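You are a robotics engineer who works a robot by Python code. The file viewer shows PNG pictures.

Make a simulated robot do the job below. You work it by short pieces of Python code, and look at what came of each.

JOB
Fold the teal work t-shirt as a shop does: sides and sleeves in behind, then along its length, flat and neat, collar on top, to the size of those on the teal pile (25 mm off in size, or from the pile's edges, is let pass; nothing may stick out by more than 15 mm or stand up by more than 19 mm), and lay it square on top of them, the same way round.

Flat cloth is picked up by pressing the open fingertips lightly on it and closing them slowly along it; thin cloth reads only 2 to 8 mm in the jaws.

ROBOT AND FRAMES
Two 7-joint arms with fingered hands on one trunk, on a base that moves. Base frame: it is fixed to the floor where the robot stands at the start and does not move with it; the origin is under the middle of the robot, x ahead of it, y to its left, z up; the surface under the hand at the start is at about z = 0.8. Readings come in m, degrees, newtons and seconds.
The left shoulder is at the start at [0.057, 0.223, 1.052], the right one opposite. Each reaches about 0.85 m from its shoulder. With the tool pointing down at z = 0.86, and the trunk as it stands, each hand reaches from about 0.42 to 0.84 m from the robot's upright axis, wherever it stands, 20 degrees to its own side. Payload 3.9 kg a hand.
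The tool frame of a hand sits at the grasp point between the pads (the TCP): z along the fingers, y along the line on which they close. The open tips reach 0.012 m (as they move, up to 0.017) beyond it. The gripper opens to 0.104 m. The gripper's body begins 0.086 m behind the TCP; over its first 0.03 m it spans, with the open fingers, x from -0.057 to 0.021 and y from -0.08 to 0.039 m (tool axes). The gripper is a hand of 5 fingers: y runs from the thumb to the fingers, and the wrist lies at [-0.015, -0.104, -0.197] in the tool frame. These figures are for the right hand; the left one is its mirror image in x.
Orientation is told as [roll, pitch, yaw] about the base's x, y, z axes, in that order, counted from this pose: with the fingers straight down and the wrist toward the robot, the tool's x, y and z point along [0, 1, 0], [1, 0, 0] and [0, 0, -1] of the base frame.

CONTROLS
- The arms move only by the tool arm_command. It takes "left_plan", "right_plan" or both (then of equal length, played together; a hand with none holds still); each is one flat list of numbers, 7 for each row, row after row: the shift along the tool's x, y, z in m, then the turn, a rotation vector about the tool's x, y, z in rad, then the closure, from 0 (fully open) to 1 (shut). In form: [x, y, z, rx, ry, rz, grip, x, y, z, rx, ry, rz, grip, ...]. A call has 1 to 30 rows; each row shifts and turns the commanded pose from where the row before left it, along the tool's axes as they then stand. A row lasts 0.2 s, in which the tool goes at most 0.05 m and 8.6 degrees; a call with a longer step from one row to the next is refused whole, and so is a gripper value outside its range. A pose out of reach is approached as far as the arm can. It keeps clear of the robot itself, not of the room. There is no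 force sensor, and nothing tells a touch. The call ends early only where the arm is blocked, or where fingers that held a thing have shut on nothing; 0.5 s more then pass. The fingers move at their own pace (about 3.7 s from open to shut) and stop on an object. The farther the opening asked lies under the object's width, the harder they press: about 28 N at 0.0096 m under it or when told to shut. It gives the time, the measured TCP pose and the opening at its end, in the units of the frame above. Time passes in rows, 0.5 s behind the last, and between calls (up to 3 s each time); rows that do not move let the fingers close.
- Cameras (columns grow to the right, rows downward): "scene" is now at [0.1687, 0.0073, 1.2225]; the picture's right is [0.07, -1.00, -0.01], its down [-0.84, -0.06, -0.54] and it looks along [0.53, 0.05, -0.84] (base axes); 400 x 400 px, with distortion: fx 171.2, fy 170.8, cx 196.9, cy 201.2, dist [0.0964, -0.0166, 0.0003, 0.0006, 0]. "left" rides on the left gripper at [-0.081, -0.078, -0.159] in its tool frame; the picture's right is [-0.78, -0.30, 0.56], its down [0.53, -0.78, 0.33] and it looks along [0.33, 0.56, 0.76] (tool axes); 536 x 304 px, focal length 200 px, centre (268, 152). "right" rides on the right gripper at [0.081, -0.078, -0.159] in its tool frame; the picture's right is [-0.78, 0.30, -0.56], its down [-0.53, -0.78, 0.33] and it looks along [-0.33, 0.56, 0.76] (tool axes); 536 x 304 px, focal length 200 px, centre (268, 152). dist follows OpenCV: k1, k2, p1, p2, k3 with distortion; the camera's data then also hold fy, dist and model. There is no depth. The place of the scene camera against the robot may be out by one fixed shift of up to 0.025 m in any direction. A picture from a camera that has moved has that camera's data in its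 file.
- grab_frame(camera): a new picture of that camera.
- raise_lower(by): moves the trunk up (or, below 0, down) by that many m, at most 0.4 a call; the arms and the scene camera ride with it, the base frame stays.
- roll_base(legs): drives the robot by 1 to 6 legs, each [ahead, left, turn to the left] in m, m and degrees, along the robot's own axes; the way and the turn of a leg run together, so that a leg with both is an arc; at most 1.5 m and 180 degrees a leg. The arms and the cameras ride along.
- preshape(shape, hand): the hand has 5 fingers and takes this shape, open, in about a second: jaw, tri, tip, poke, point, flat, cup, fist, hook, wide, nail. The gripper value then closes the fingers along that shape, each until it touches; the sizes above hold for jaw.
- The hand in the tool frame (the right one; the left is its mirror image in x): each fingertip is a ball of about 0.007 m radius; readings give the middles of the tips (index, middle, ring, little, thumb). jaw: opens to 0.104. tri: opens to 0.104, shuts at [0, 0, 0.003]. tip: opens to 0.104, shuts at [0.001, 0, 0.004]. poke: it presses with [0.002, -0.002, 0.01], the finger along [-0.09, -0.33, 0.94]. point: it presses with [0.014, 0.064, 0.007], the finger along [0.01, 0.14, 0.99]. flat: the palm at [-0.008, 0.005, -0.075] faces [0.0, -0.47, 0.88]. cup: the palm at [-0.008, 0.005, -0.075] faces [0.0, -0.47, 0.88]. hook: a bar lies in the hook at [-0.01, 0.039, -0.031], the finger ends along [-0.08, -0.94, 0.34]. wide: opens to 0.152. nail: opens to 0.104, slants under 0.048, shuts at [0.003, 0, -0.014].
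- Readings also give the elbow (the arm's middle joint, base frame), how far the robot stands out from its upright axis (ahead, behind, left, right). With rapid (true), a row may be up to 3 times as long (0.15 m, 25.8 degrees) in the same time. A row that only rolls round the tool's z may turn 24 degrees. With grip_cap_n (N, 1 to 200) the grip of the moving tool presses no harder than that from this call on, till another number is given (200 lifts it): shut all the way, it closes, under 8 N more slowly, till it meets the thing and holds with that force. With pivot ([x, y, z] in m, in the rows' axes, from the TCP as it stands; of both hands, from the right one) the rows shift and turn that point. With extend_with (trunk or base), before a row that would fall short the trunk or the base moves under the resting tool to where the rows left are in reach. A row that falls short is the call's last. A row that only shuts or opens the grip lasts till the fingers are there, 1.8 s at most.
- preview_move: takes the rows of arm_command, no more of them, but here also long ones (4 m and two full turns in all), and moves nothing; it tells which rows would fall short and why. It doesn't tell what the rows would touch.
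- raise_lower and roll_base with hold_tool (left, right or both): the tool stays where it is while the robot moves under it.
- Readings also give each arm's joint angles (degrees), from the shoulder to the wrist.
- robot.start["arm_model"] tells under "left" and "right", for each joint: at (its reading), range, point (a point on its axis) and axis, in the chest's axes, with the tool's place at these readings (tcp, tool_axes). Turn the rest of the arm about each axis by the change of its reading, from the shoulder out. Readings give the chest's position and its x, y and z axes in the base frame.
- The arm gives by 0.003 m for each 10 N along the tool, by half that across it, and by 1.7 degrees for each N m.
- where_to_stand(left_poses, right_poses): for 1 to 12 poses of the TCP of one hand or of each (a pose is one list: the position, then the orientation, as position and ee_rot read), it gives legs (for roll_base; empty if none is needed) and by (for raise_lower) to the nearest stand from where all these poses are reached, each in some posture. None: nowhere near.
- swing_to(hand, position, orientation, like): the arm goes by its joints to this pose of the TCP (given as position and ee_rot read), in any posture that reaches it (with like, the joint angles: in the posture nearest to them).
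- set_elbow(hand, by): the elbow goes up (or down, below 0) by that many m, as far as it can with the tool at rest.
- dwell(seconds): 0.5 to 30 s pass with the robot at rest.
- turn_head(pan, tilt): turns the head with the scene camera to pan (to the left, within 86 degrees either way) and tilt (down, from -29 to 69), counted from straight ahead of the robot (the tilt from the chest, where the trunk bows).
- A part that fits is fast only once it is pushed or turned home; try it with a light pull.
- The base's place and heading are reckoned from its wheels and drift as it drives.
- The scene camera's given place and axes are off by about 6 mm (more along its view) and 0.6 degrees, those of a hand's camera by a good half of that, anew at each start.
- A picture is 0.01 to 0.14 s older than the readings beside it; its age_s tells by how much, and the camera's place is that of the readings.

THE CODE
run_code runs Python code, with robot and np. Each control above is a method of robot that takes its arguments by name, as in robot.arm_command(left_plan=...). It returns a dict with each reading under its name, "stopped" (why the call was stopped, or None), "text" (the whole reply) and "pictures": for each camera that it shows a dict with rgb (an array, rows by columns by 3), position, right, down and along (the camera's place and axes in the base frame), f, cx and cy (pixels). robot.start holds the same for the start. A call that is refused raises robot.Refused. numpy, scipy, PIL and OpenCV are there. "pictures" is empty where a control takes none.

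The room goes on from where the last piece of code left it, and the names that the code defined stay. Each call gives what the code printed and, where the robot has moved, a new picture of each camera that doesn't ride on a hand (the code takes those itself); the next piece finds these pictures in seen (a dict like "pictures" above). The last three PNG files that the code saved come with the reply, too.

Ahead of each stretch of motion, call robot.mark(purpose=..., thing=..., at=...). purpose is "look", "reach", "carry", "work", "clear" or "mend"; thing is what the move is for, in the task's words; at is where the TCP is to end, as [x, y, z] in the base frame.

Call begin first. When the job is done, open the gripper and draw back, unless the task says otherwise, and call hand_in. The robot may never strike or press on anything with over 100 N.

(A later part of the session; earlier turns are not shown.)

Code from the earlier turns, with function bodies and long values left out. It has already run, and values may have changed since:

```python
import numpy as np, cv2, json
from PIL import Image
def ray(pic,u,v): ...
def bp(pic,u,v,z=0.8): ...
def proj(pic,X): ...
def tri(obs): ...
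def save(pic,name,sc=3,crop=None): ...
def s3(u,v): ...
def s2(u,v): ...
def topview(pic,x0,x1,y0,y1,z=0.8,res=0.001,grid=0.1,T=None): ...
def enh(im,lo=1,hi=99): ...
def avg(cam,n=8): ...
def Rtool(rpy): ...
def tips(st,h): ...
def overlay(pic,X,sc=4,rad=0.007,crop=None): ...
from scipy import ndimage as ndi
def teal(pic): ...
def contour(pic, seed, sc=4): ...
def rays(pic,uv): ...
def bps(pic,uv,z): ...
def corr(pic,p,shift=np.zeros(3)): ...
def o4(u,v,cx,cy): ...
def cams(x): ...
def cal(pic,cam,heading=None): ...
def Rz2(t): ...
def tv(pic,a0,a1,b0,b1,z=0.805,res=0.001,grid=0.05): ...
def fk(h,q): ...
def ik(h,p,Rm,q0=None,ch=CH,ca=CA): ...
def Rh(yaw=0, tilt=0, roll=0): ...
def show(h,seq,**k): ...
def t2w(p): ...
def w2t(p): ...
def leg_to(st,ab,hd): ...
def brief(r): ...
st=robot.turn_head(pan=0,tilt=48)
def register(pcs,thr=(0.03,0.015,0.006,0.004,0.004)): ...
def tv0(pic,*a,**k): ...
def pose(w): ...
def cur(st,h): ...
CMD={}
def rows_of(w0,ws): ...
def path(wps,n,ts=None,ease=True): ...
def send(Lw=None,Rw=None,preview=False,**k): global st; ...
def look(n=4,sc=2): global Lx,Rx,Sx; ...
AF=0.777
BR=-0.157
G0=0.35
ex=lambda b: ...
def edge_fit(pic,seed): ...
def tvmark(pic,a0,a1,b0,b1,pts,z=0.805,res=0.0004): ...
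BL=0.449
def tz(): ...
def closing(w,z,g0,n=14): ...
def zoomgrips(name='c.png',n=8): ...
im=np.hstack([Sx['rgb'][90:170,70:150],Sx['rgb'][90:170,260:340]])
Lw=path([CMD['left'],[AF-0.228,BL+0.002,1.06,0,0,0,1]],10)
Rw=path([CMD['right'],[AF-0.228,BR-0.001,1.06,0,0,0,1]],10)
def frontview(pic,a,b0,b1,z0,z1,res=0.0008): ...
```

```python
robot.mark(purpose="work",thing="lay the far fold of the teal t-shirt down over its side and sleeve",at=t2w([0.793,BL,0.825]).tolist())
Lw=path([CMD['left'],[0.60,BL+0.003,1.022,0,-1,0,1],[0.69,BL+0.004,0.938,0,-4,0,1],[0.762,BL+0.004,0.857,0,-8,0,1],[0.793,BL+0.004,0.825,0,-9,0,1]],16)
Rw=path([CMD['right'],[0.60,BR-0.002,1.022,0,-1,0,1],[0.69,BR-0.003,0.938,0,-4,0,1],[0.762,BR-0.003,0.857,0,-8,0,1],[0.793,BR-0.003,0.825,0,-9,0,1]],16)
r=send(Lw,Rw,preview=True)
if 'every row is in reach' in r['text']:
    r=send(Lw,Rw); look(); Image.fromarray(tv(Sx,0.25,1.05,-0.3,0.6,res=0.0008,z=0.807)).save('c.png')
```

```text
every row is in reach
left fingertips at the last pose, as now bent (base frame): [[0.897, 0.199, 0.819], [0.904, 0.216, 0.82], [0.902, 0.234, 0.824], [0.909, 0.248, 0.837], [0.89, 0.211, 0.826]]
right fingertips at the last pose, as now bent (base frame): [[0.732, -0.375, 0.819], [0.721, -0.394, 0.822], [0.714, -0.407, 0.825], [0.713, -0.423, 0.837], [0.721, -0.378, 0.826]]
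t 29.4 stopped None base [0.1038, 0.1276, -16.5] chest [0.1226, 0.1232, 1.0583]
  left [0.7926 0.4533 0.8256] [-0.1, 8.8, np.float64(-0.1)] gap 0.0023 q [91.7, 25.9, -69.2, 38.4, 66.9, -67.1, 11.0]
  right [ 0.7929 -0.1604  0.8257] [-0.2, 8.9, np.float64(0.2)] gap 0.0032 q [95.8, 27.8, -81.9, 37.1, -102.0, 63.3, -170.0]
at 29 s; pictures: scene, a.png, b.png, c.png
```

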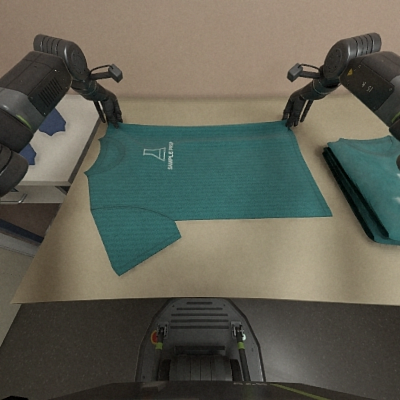

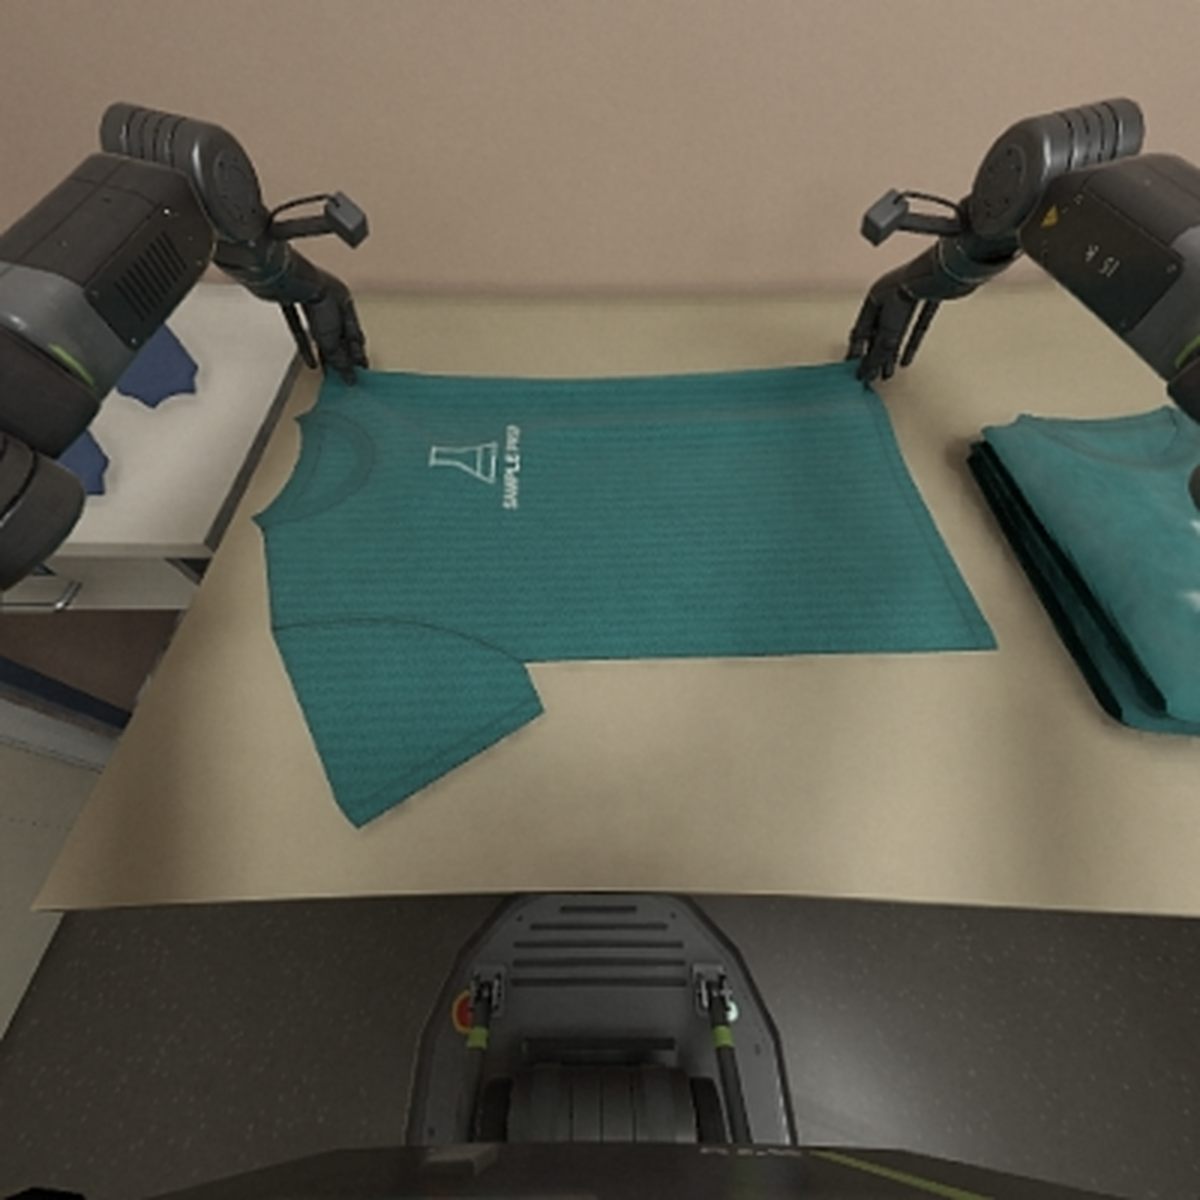

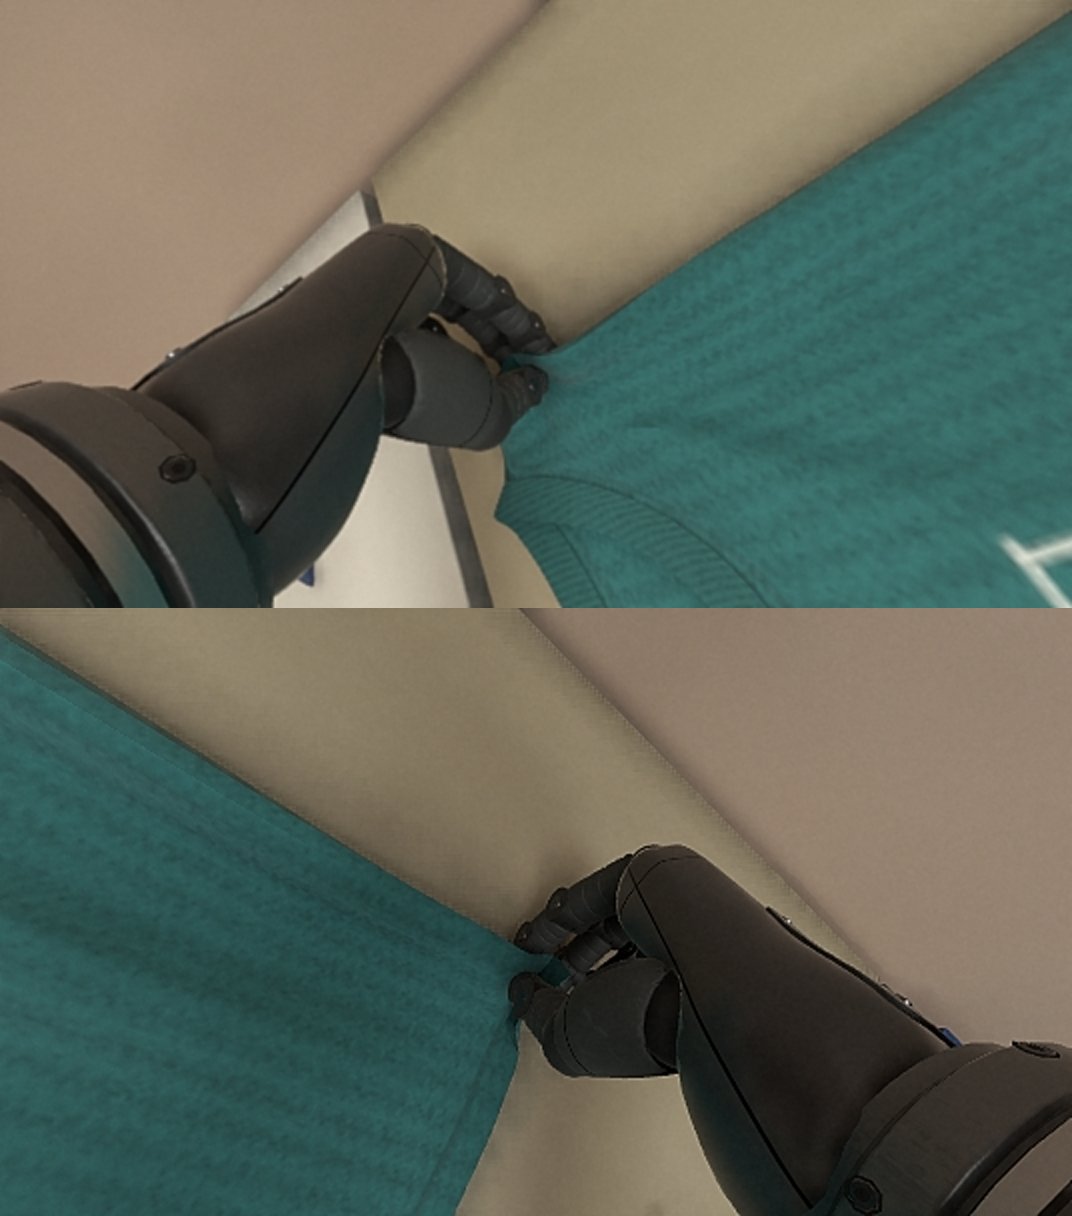

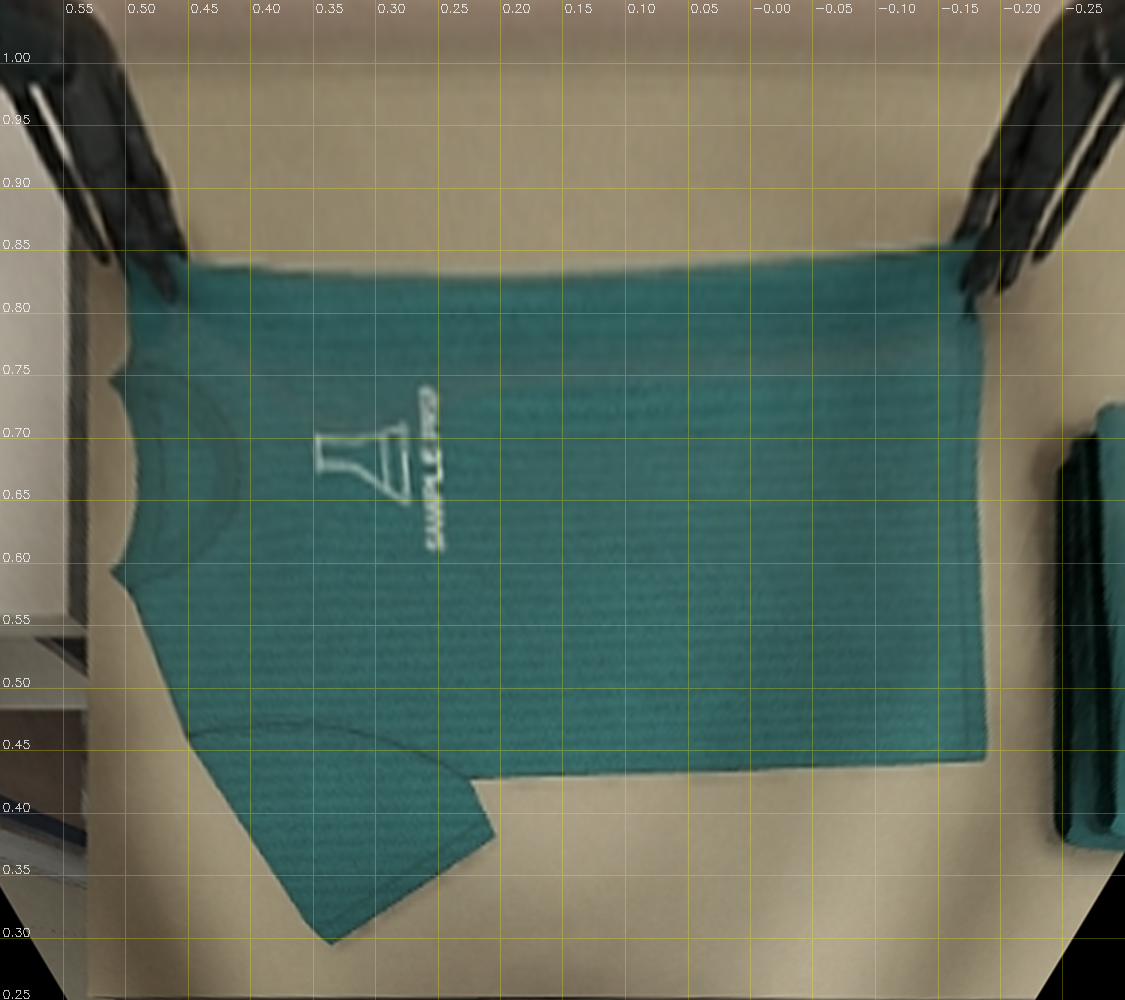

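```python
robot.mark(purpose="clear",thing="teal work t-shirt, far fold",at=t2w([0.68,BL+0.01,0.90]).tolist())
def rel(w,g,n,dz=0,da=0):
    return np.array([np.r_[w[0]+da*(i+1)/n,w[1],w[2]+dz*(i+1)/n,w[3:6],g] for i in range(n)])
out=[]
for h,b in(('left',BL+0.008),('right',BR-0.003)):
    w=CMD[h]; o=rel(w,G0,8,dz=0.001,da=0.002); e=o[-1]
    o2=path([e,[e[0]-0.004,b,0.865,0,-6,0,G0],[0.75,b,0.895,0,-2,0,G0],[0.67,b,0.90,0,0,0,G0]],10)
    out.append(np.vstack([o,o2]))
r=send(*out); look(); Image.fromarray(tv(Sx,0.25,1.05,-0.3,0.6,res=0.0008,z=0.807)).save('c.png')
```

```text
t 34.5 stopped None base [0.1038, 0.1276, -16.5] chest [0.1217, 0.1235, 1.0579]
  left [0.6685 0.4573 0.9004] [0.1, 0.1, np.float64(0.2)] gap 0.0666 q [91.3, 55.0, -69.9, 94.0, 63.6, -74.0, 38.1]
  right [ 0.6689 -0.1605  0.9009] [-0.3, -0.2, np.float64(-0.2)] gap 0.0678 q [100.2, 57.8, -82.4, 93.9, -112.1, 68.4, -140.7]
at 34 s; pictures: scene, a.png, b.png, c.png
```

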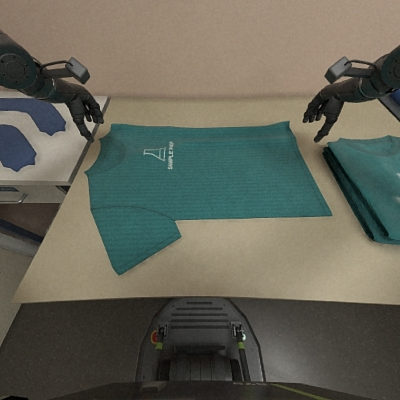

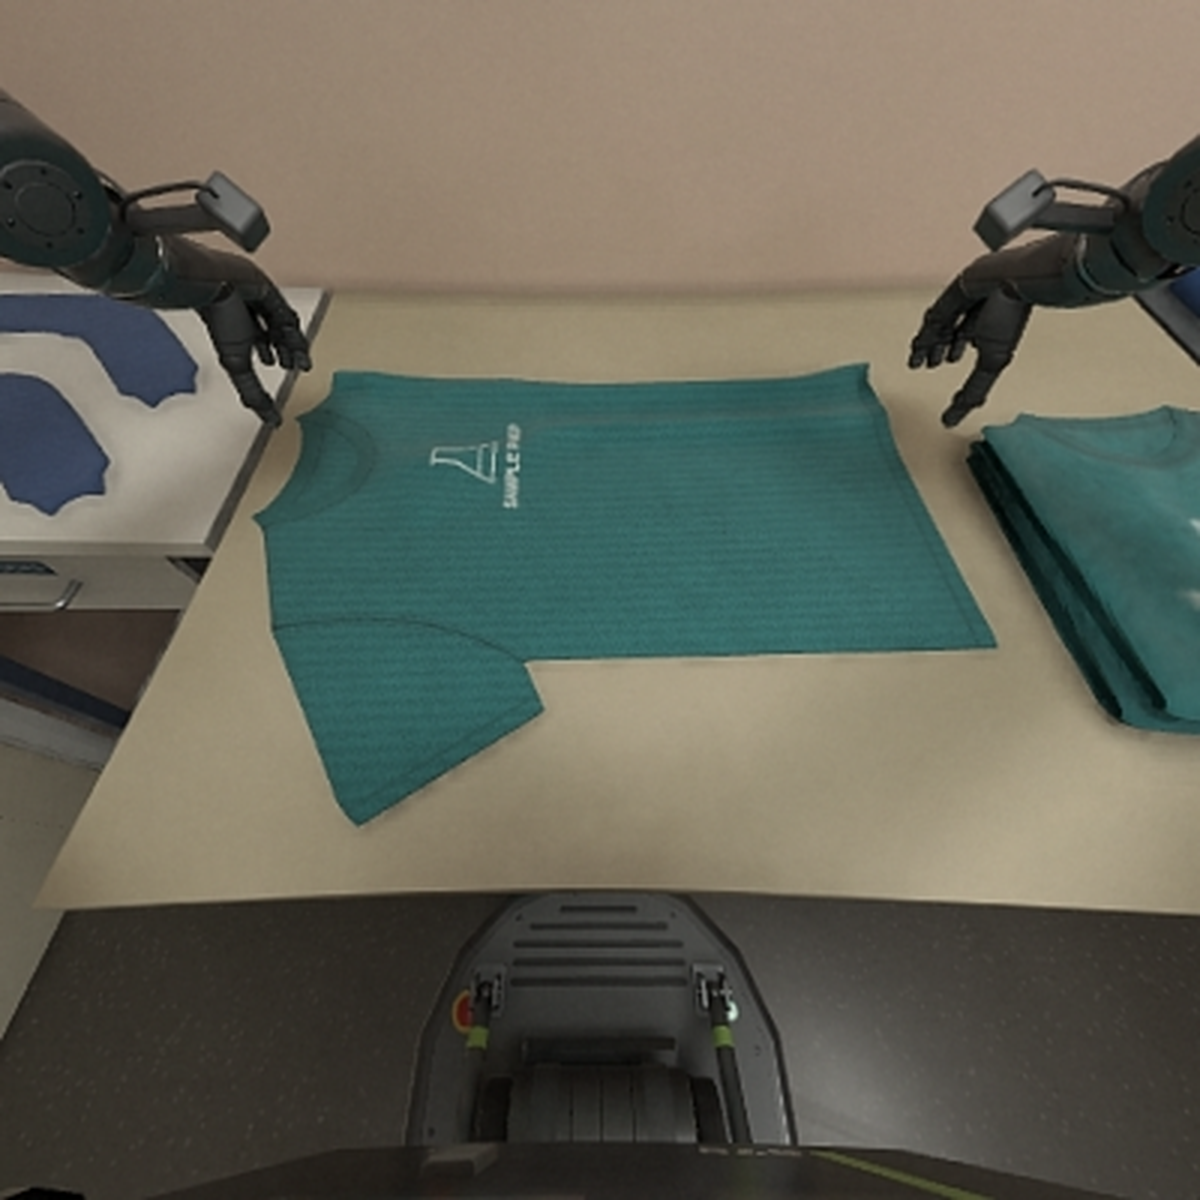

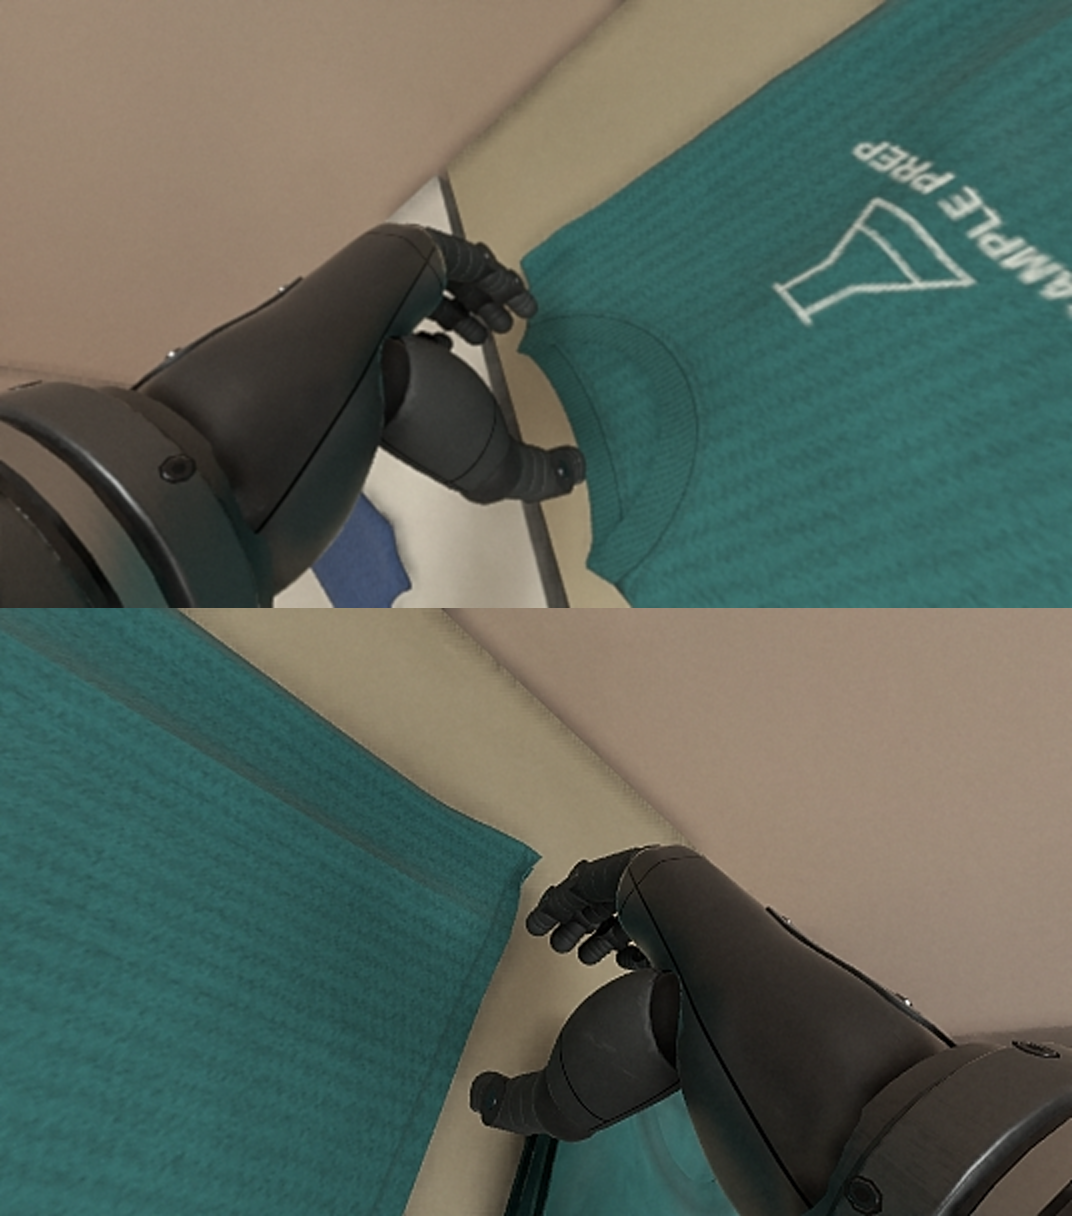

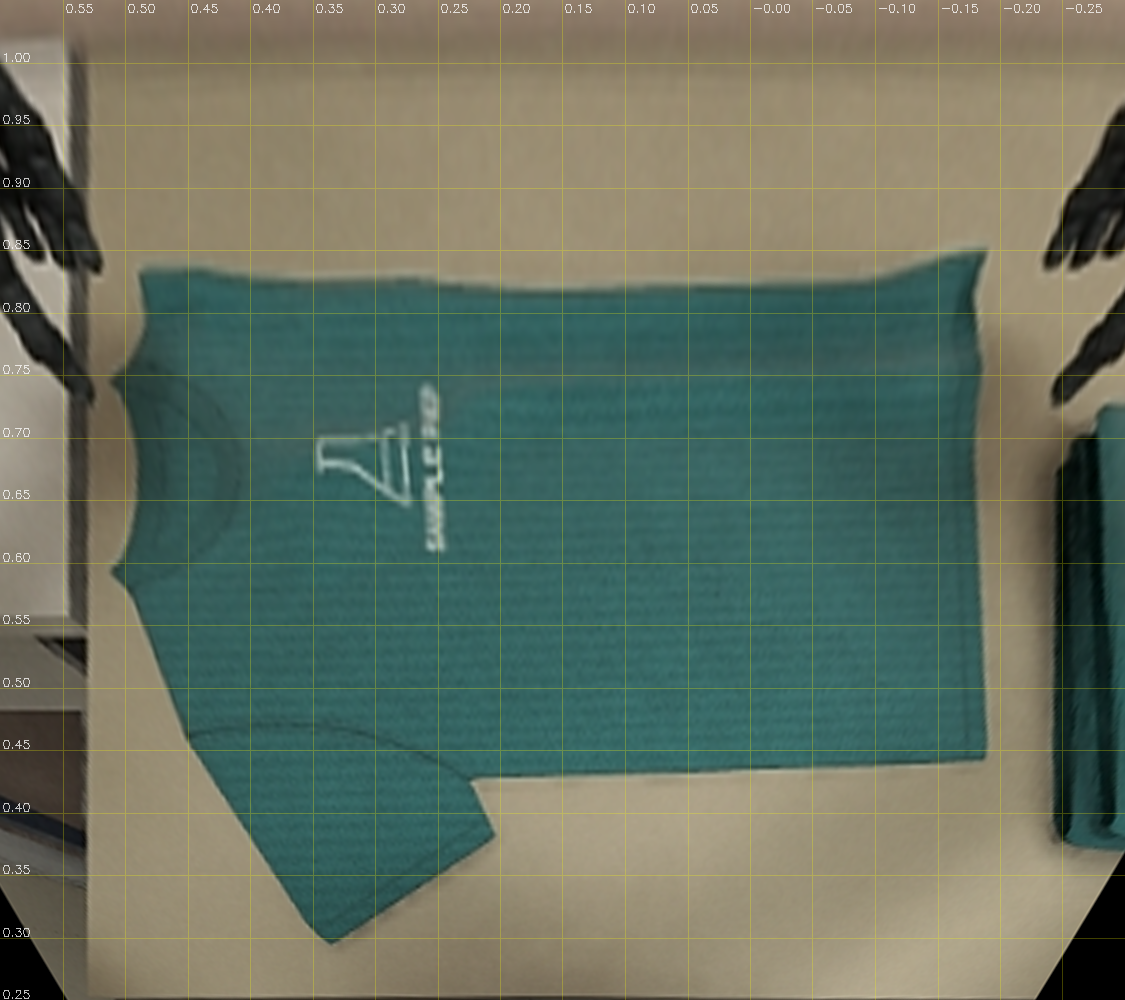

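```python
import matplotlib
def avgf(cam,n=16):
    ps=[robot.grab_frame(camera=cam)['pictures'][cam] for i in range(n)]
    p=dict(ps[-1]); p['rgb']=np.mean([q['rgb'] for q in ps],0).astype('f'); return cal(p,cam)
def sweep(pa,pb,a0,a1,b0,b1,zs,res=0.0015,win=6,s1=1.0,s2=4.0):
    sc=[]
    for z in zs:
        ims=[]
        for p in(pa,pb):
            g=tv(p,a0,a1,b0,b1,z=z,res=res,grid=0).astype('f'); g=np.log(g[...,1]+g[...,2]+5)
            h=cv2.GaussianBlur(g,(0,0),s1)-cv2.GaussianBlur(g,(0,0),s2); ims.append(np.clip(h,-0.05,0.05))
        G=lambda x:cv2.GaussianBlur(x,(0,0),win)
        sc.append(G(ims[0]*ims[1])/np.sqrt(G(ims[0]**2)*G(ims[1]**2)+1e-12))
    sc=np.array(sc); return zs[sc.argmax(0)],sc.max(0),sc
Sf,Lf,Rf=avgf('scene'),avgf('left'),avgf('right')
print(st['time'], robot.grab_frame(camera='scene')['text'])
zs=np.arange(0.796,0.84,0.001)
def cmap(Z,Cn,lo,hi,thr=0.35):
    im=cv2.applyColorMap(np.clip((Z-lo)/(hi-lo)*255,0,255).astype('uint8'),cv2.COLORMAP_TURBO)[...,::-1].copy(); im[Cn<thr]=0; return im
o=[]
for p in(Lf,Rf):
    Z,Cn,_=sweep(Sf,p,0.4,0.9,-0.25,0.55,zs); o.append(cmap(Z,Cn,0.8,0.83))
Image.fromarray(cv2.resize(np.vstack(o),None,fx=2,fy=2,interpolation=0)).save('a.png')
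def stretch(p):
    g=p['rgb'][...,1]+p['rgb'][...,2]; m=teal(p)>20; l,h=np.percentile(g[m],[0.5,99.5]); return np.clip((g-l)/(h-l)*255,0,255).astype('uint8')
Image.fromarray(cv2.resize(stretch(Sf)[110:240,70:350],None,fx=5,fy=5,interpolation=cv2.INTER_CUBIC)).save('b.png')
Image.fromarray(cv2.resize(np.vstack([stretch(Lf),stretch(Rf)]),None,fx=2,fy=2,interpolation=cv2.INTER_CUBIC)).save('c.png')
```

```text
Traceback (most recent call last):
  File "code22", line 2, in <module>
    import matplotlib
ModuleNotFoundError: No module named 'matplotlib'
at 34 s; pictures: none, as the robot has not moved
```

```python
def avgf(cam,n=16):
    ps=[robot.grab_frame(camera=cam)['pictures'][cam] for i in range(n)]
    p=dict(ps[-1]); p['rgb']=np.mean([q['rgb'] for q in ps],0).astype('f'); return cal(p,cam)
def sweep(pa,pb,a0,a1,b0,b1,zs,res=0.0015,win=6,s1=1.0,s2=4.0):
    sc=[]
    for z in zs:
        ims=[]
        for p in(pa,pb):
            g=tv(p,a0,a1,b0,b1,z=z,res=res,grid=0).astype('f'); g=np.log(np.maximum(g[...,1]+g[...,2],0)+5)
            h=cv2.GaussianBlur(g,(0,0),s1)-cv2.GaussianBlur(g,(0,0),s2); ims.append(np.clip(h,-0.05,0.05))
        G=lambda x:cv2.GaussianBlur(x,(0,0),win)
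        sc.append(G(ims[0]*ims[1])/np.sqrt(G(ims[0]**2)*G(ims[1]**2)+1e-12))
    sc=np.array(sc); return zs[sc.argmax(0)],sc.max(0),sc
Sf,Lf,Rf=avgf('scene'),avgf('left'),avgf('right')
print(st['time'], robot.grab_frame(camera='scene')['text'])
zs=np.arange(0.796,0.84,0.001)
def cmap(Z,Cn,lo,hi,thr=0.35):
    im=cv2.applyColorMap(np.clip((Z-lo)/(hi-lo)*255,0,255).astype('uint8'),cv2.COLORMAP_TURBO)[...,::-1].copy(); im[Cn<thr]=0; return im
o=[]
for p in(Lf,Rf):
    Z,Cn,_=sweep(Sf,p,0.4,0.9,-0.25,0.55,zs); o.append(cmap(Z,Cn,0.8,0.83))
Image.fromarray(cv2.resize(np.vstack(o),None,fx=2,fy=2,interpolation=0)).save('a.png')
def stretch(p):
    g=p['rgb'][...,1]+p['rgb'][...,2]; m=teal(p)>20; l,h=np.percentile(g[m],[0.5,99.5]); return np.clip((g-l)/(h-l)*255,0,255).astype('uint8')
Image.fromarray(cv2.resize(stretch(Sf)[110:240,70:350],None,fx=5,fy=5,interpolation=cv2.INTER_CUBIC)).save('b.png')
Image.fromarray(cv2.resize(np.vstack([stretch(Lf),stretch(Rf)]),None,fx=2,fy=2,interpolation=cv2.INTER_CUBIC)).save('c.png')
```

```text
34.5 taken
at 34 s; pictures: a.png, b.png, c.png
```

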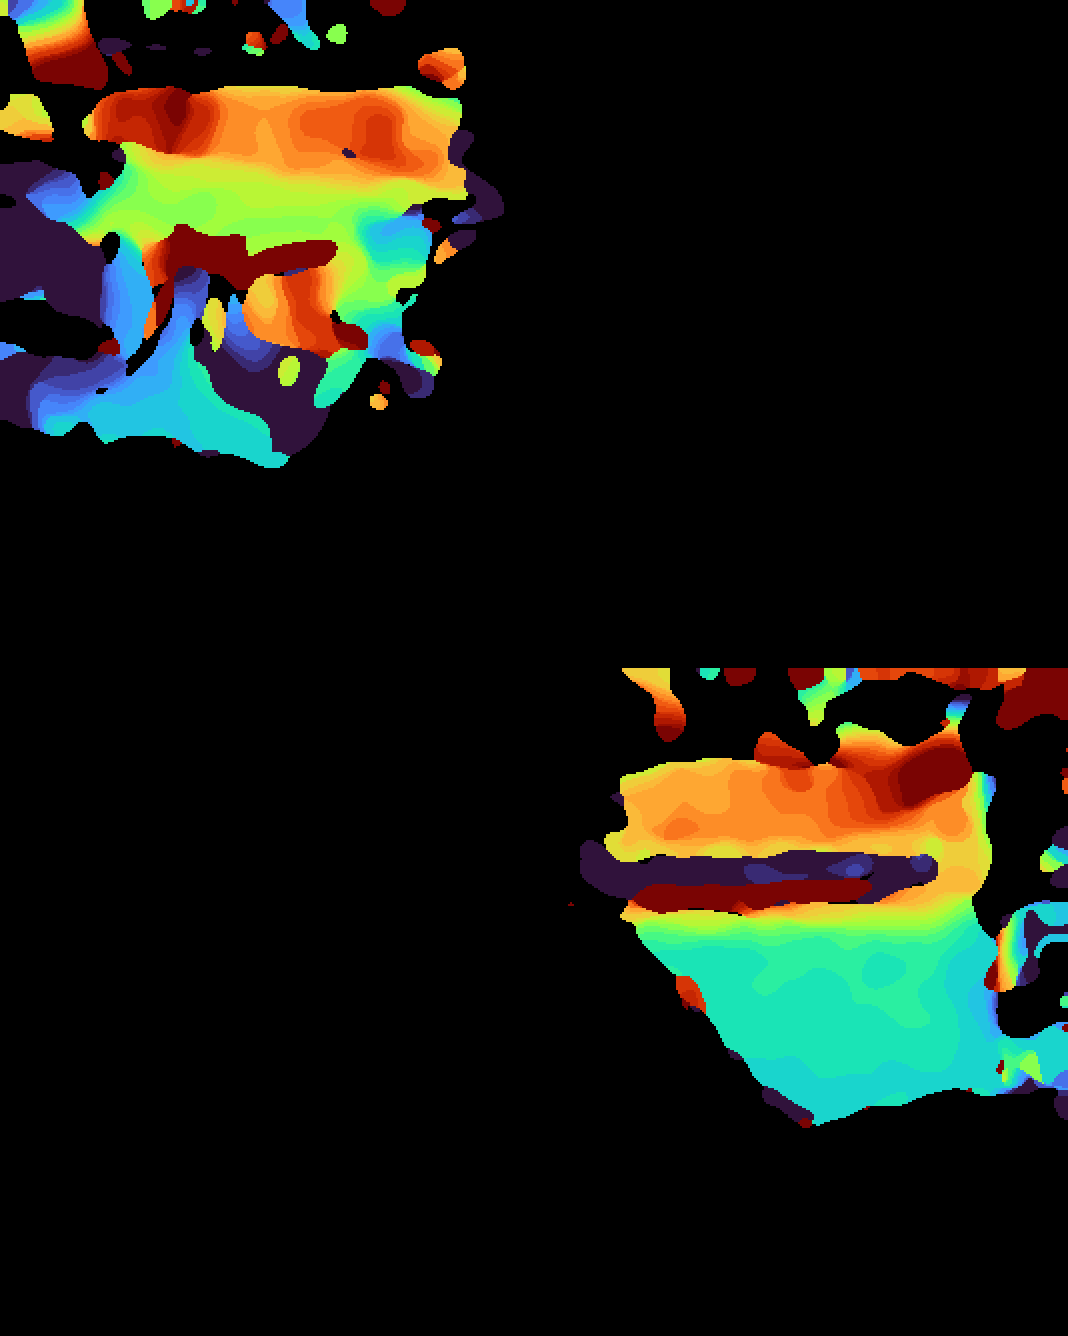

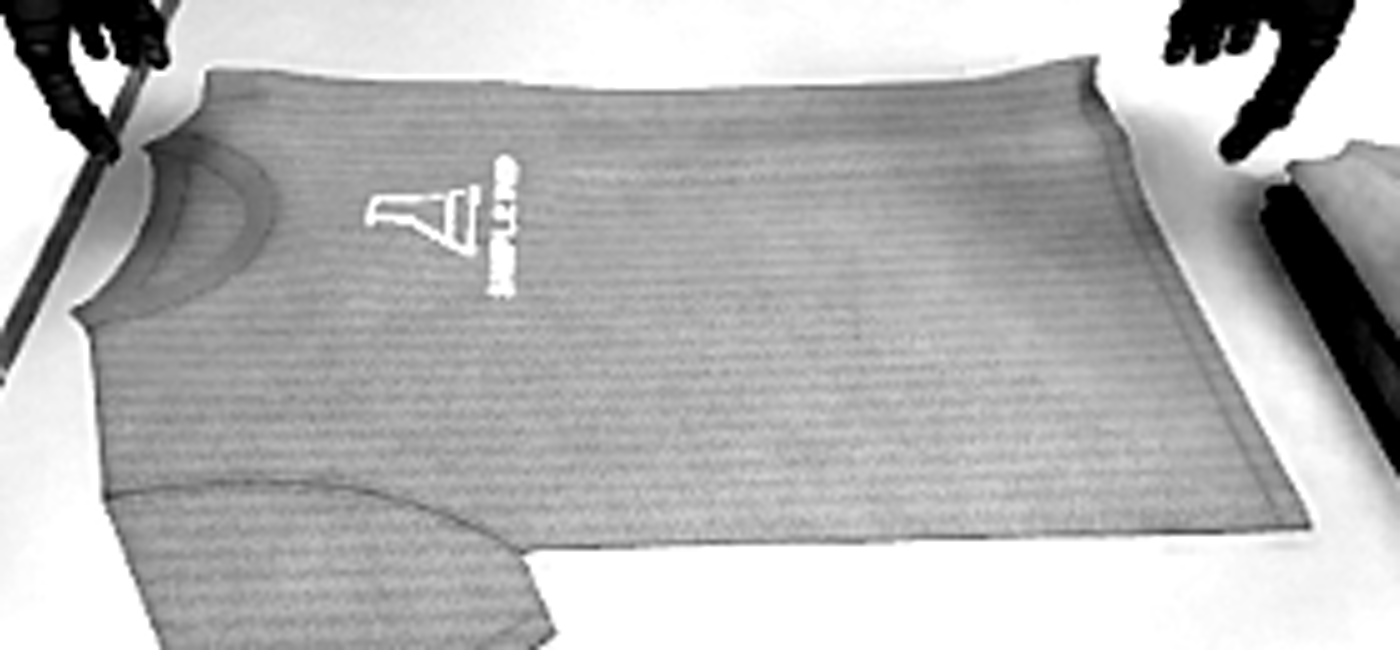

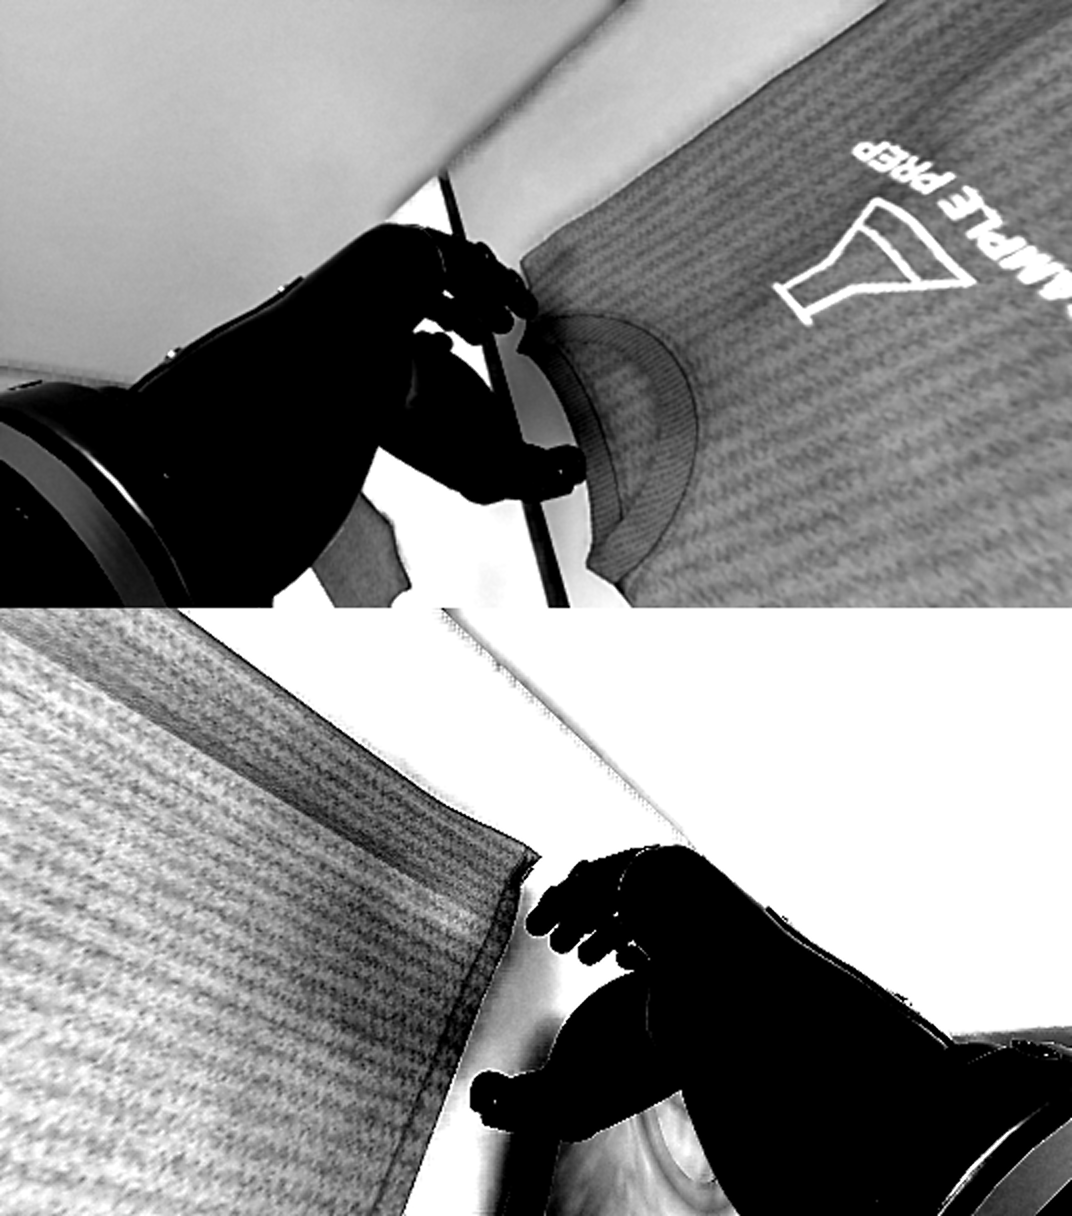

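```python
def sweep2(ps,a0,a1,b0,b1,zs,res=0.0015,win=4,lam=0.03):
    sc=[]
    for z in zs:
        ims=[];ms=[]
        for p in ps:
            c=tv(p,a0,a1,b0,b1,z=z,res=res,grid=0).astype('f'); g=np.log(np.maximum(c[...,1]+c[...,2],0)+5)
            m=((c[...,1]-c[...,0])>6)&(c[...,1]>35); m=ndi.binary_erosion(ndi.binary_closing(m,iterations=3),iterations=1).astype('f')
            gb=lambda s:cv2.GaussianBlur(g*m,(0,0),s)/(cv2.GaussianBlur(m,(0,0),s)+1e-6)
            h=(gb(0.9)-gb(2.5))*m; h=h/np.sqrt(cv2.GaussianBlur(h*h,(0,0),2.5)+2e-5); ims.append(h); ms.append(m)
        G=lambda x:cv2.GaussianBlur(x,(0,0),win); tot=0;wt=0
        for i in range(len(ps)):
            for j in range(i):
                mm=ms[i]*ms[j]; n=G(ims[i]*ims[j]*mm)/np.sqrt(G(ims[i]**2*mm)*G(ims[j]**2*mm)+1e-6); w=G(mm); tot=tot+n*w; wt=wt+w
        sc.append(tot/np.maximum(wt,0.7))
    sc=np.array(sc); cost=(1-sc).transpose(1,2,0); agg=np.zeros_like(cost)
    for ax in(0,1):
        for rev in(False,True):
            c=np.moveaxis(cost,ax,0); c=c[::-1] if rev else c; Lr=np.empty_like(c); Lr[0]=c[0]
            for i in range(1,len(c)):
                p=Lr[i-1]; mn=p.min(-1,keepdims=True); q=np.minimum(p,mn+3.0)
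                for s_ in(1,2):
                    q[:,s_:]=np.minimum(q[:,s_:],p[:,:-s_]+lam*s_*s_*3); q[:,:-s_]=np.minimum(q[:,:-s_],p[:,s_:]+lam*s_*s_*3)
                Lr[i]=c[i]+q-mn
            Lr=Lr[::-1] if rev else Lr; agg+=np.moveaxis(Lr,0,ax)
    k=agg.argmin(-1); return zs[k],np.take_along_axis(sc,k[None],0)[0]
def showZ(Z,Cn,a1,b1,lo,hi,res=0.0015,sc=3,thr=0.25,step=0.025):
    im=cv2.resize(cmap(Z,Cn,lo,hi,thr),None,fx=sc,fy=sc,interpolation=0)
    for i in np.arange(step,Z.shape[0]*res-0.002,step):
        cv2.putText(im,f'{a1-i:.3f}',(0,int(i/res*sc)),0,0.35,(255,255,255),1)
        for j in np.arange(step,Z.shape[1]*res-0.002,step):
            r_,c_=int(i/res),int(j/res)
            if Cn[r_,c_]>thr: cv2.putText(im,f'{(Z[r_,c_]-0.8)*1000:.0f}',(c_*sc-6,r_*sc+4),0,0.4,(0,0,0),1)
    for j in np.arange(step*2,Z.shape[1]*res,step*2): cv2.putText(im,f'{b1-j:.2f}',(int(j/res*sc)-12,10),0,0.35,(255,255,255),1)
    return im
Z,Cn=sweep2([Sf,Lf,Rf],0.525,0.875,-0.225,0.55,np.arange(0.798,0.845,0.001))
Image.fromarray(showZ(Z,Cn,0.875,0.55,0.8,0.835)).save('a.png')
```

```text
at 34 s; pictures: a.png
```

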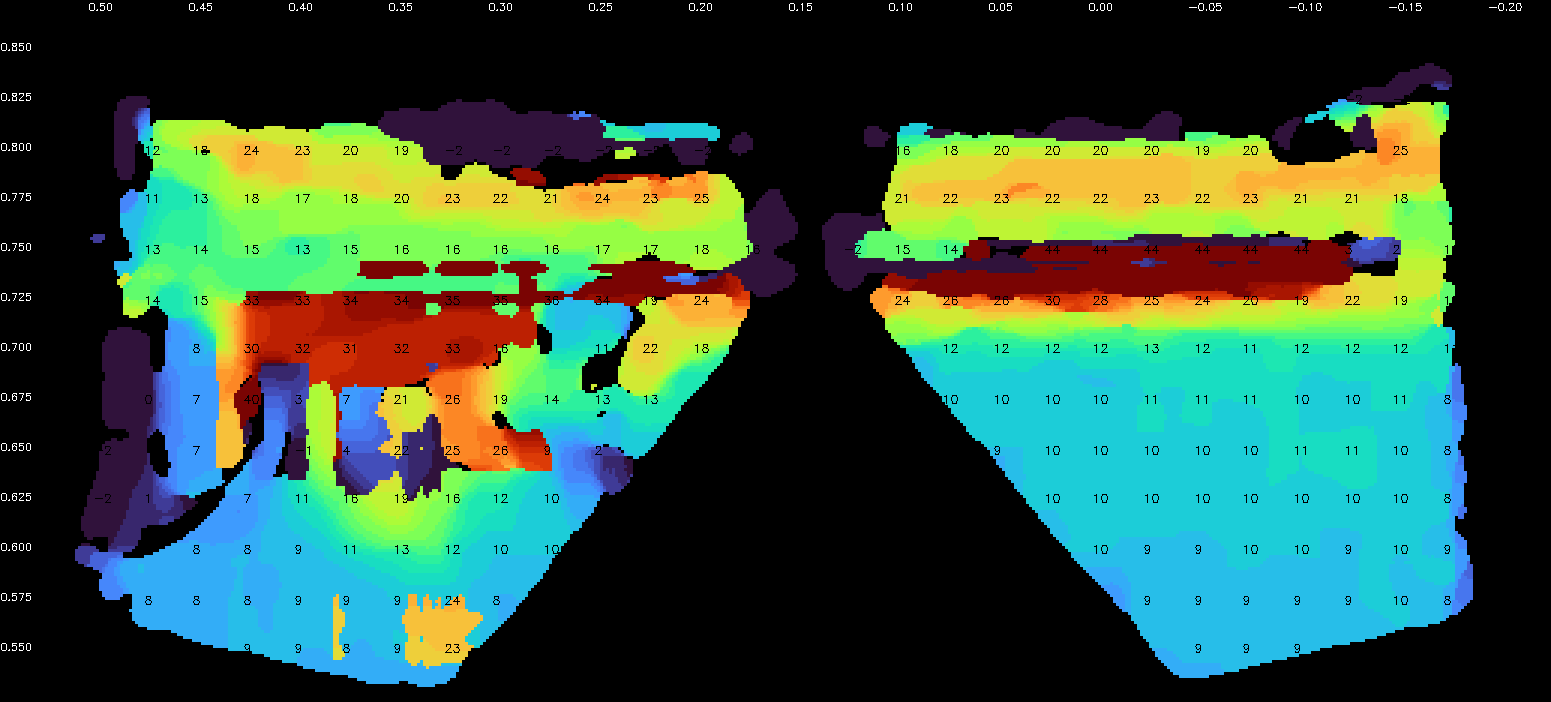

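```python
G1=0.40; NL=[0.528,0.446]; NR=[0.547,-0.148]; YW=1.8
robot.mark(purpose="reach",thing="teal work t-shirt, near fold line at shoulder and hem",at=t2w(NL+[0.812]).tolist())
out=[]
for h,N in(('left',NL),('right',NR)):
    o=path([CMD[h],[N[0]+0.03,N[1],0.872,YW,0.3,0,G1],[N[0],N[1],0.828,YW,0.7,0,G1]],7)
    o=np.vstack([o,[N[0],N[1],0.818,YW,0.7,0,G1],[N[0],N[1],0.813,YW,0.7,0,G1],[N[0],N[1],0.8115,YW,0.7,0,G1]]); out.append(o)
ex=lambda N:[[N[0]+.23,N[1],1.06,YW,0,0,1],[N[0]+.1,N[1],0.92,YW,10,0,1],[N[0]-.02,N[1],0.825,YW,20,0,1],[N[0]-.05,N[1],0.825,YW,20,0,1]]
r=send(np.vstack([out[0],ex(NL)]),np.vstack([out[1],ex(NR)]),preview=True)
r=send(*out); tz(); look()
```

```text
left hand would fall short: row 14 (row 14: joint 4 at its end (1 is at the shoulder); short by 0.013 m and 0.0 degrees; the last pose is in reach with the trunk moved by 0.05 m; with extend_with the robot looks for a place from which the rows are in reach)
left fingertips at the last pose, as now bent (base frame): [[0.623, 0.276, 0.836], [0.628, 0.292, 0.836], [0.63, 0.308, 0.84], [0.629, 0.323, 0.851], [0.549, 0.301, 0.809]]
right fingertips at the last pose, as now bent (base frame): [[0.477, -0.289, 0.836], [0.472, -0.305, 0.836], [0.468, -0.321, 0.841], [0.461, -0.334, 0.854], [0.399, -0.275, 0.809]]
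t 37.0 stopped None base [0.1038, 0.1276, -16.5] chest [0.1196, 0.124, 1.0586]
  left [0.5259 0.4462 0.8134] [0.2, -0.9, np.float64(1.8)] gap 0.0613 q [78.0, 73.6, -74.9, 127.4, 49.3, -68.6, 61.1]
  right [ 0.5454 -0.1487  0.8134] [0.0, -0.5, np.float64(1.7)] gap 0.0622 q [88.4, 74.2, -85.8, 122.2, -126.1, 61.9, -124.7]
left [[0.5643, 0.4419, 0.8098], [0.5638, 0.4589, 0.8099], [0.5643, 0.474, 0.8136], [0.5674, 0.4906, 0.8272], [0.4869, 0.4451, 0.8094]]
right [[0.5828, -0.1415, 0.8093], [0.5841, -0.1583, 0.8092], [0.5852, -0.1749, 0.8132], [0.5876, -0.1899, 0.8269], [0.5061, -0.1503, 0.8099]]
at 37 s; pictures: scene, a.png, b.png
```

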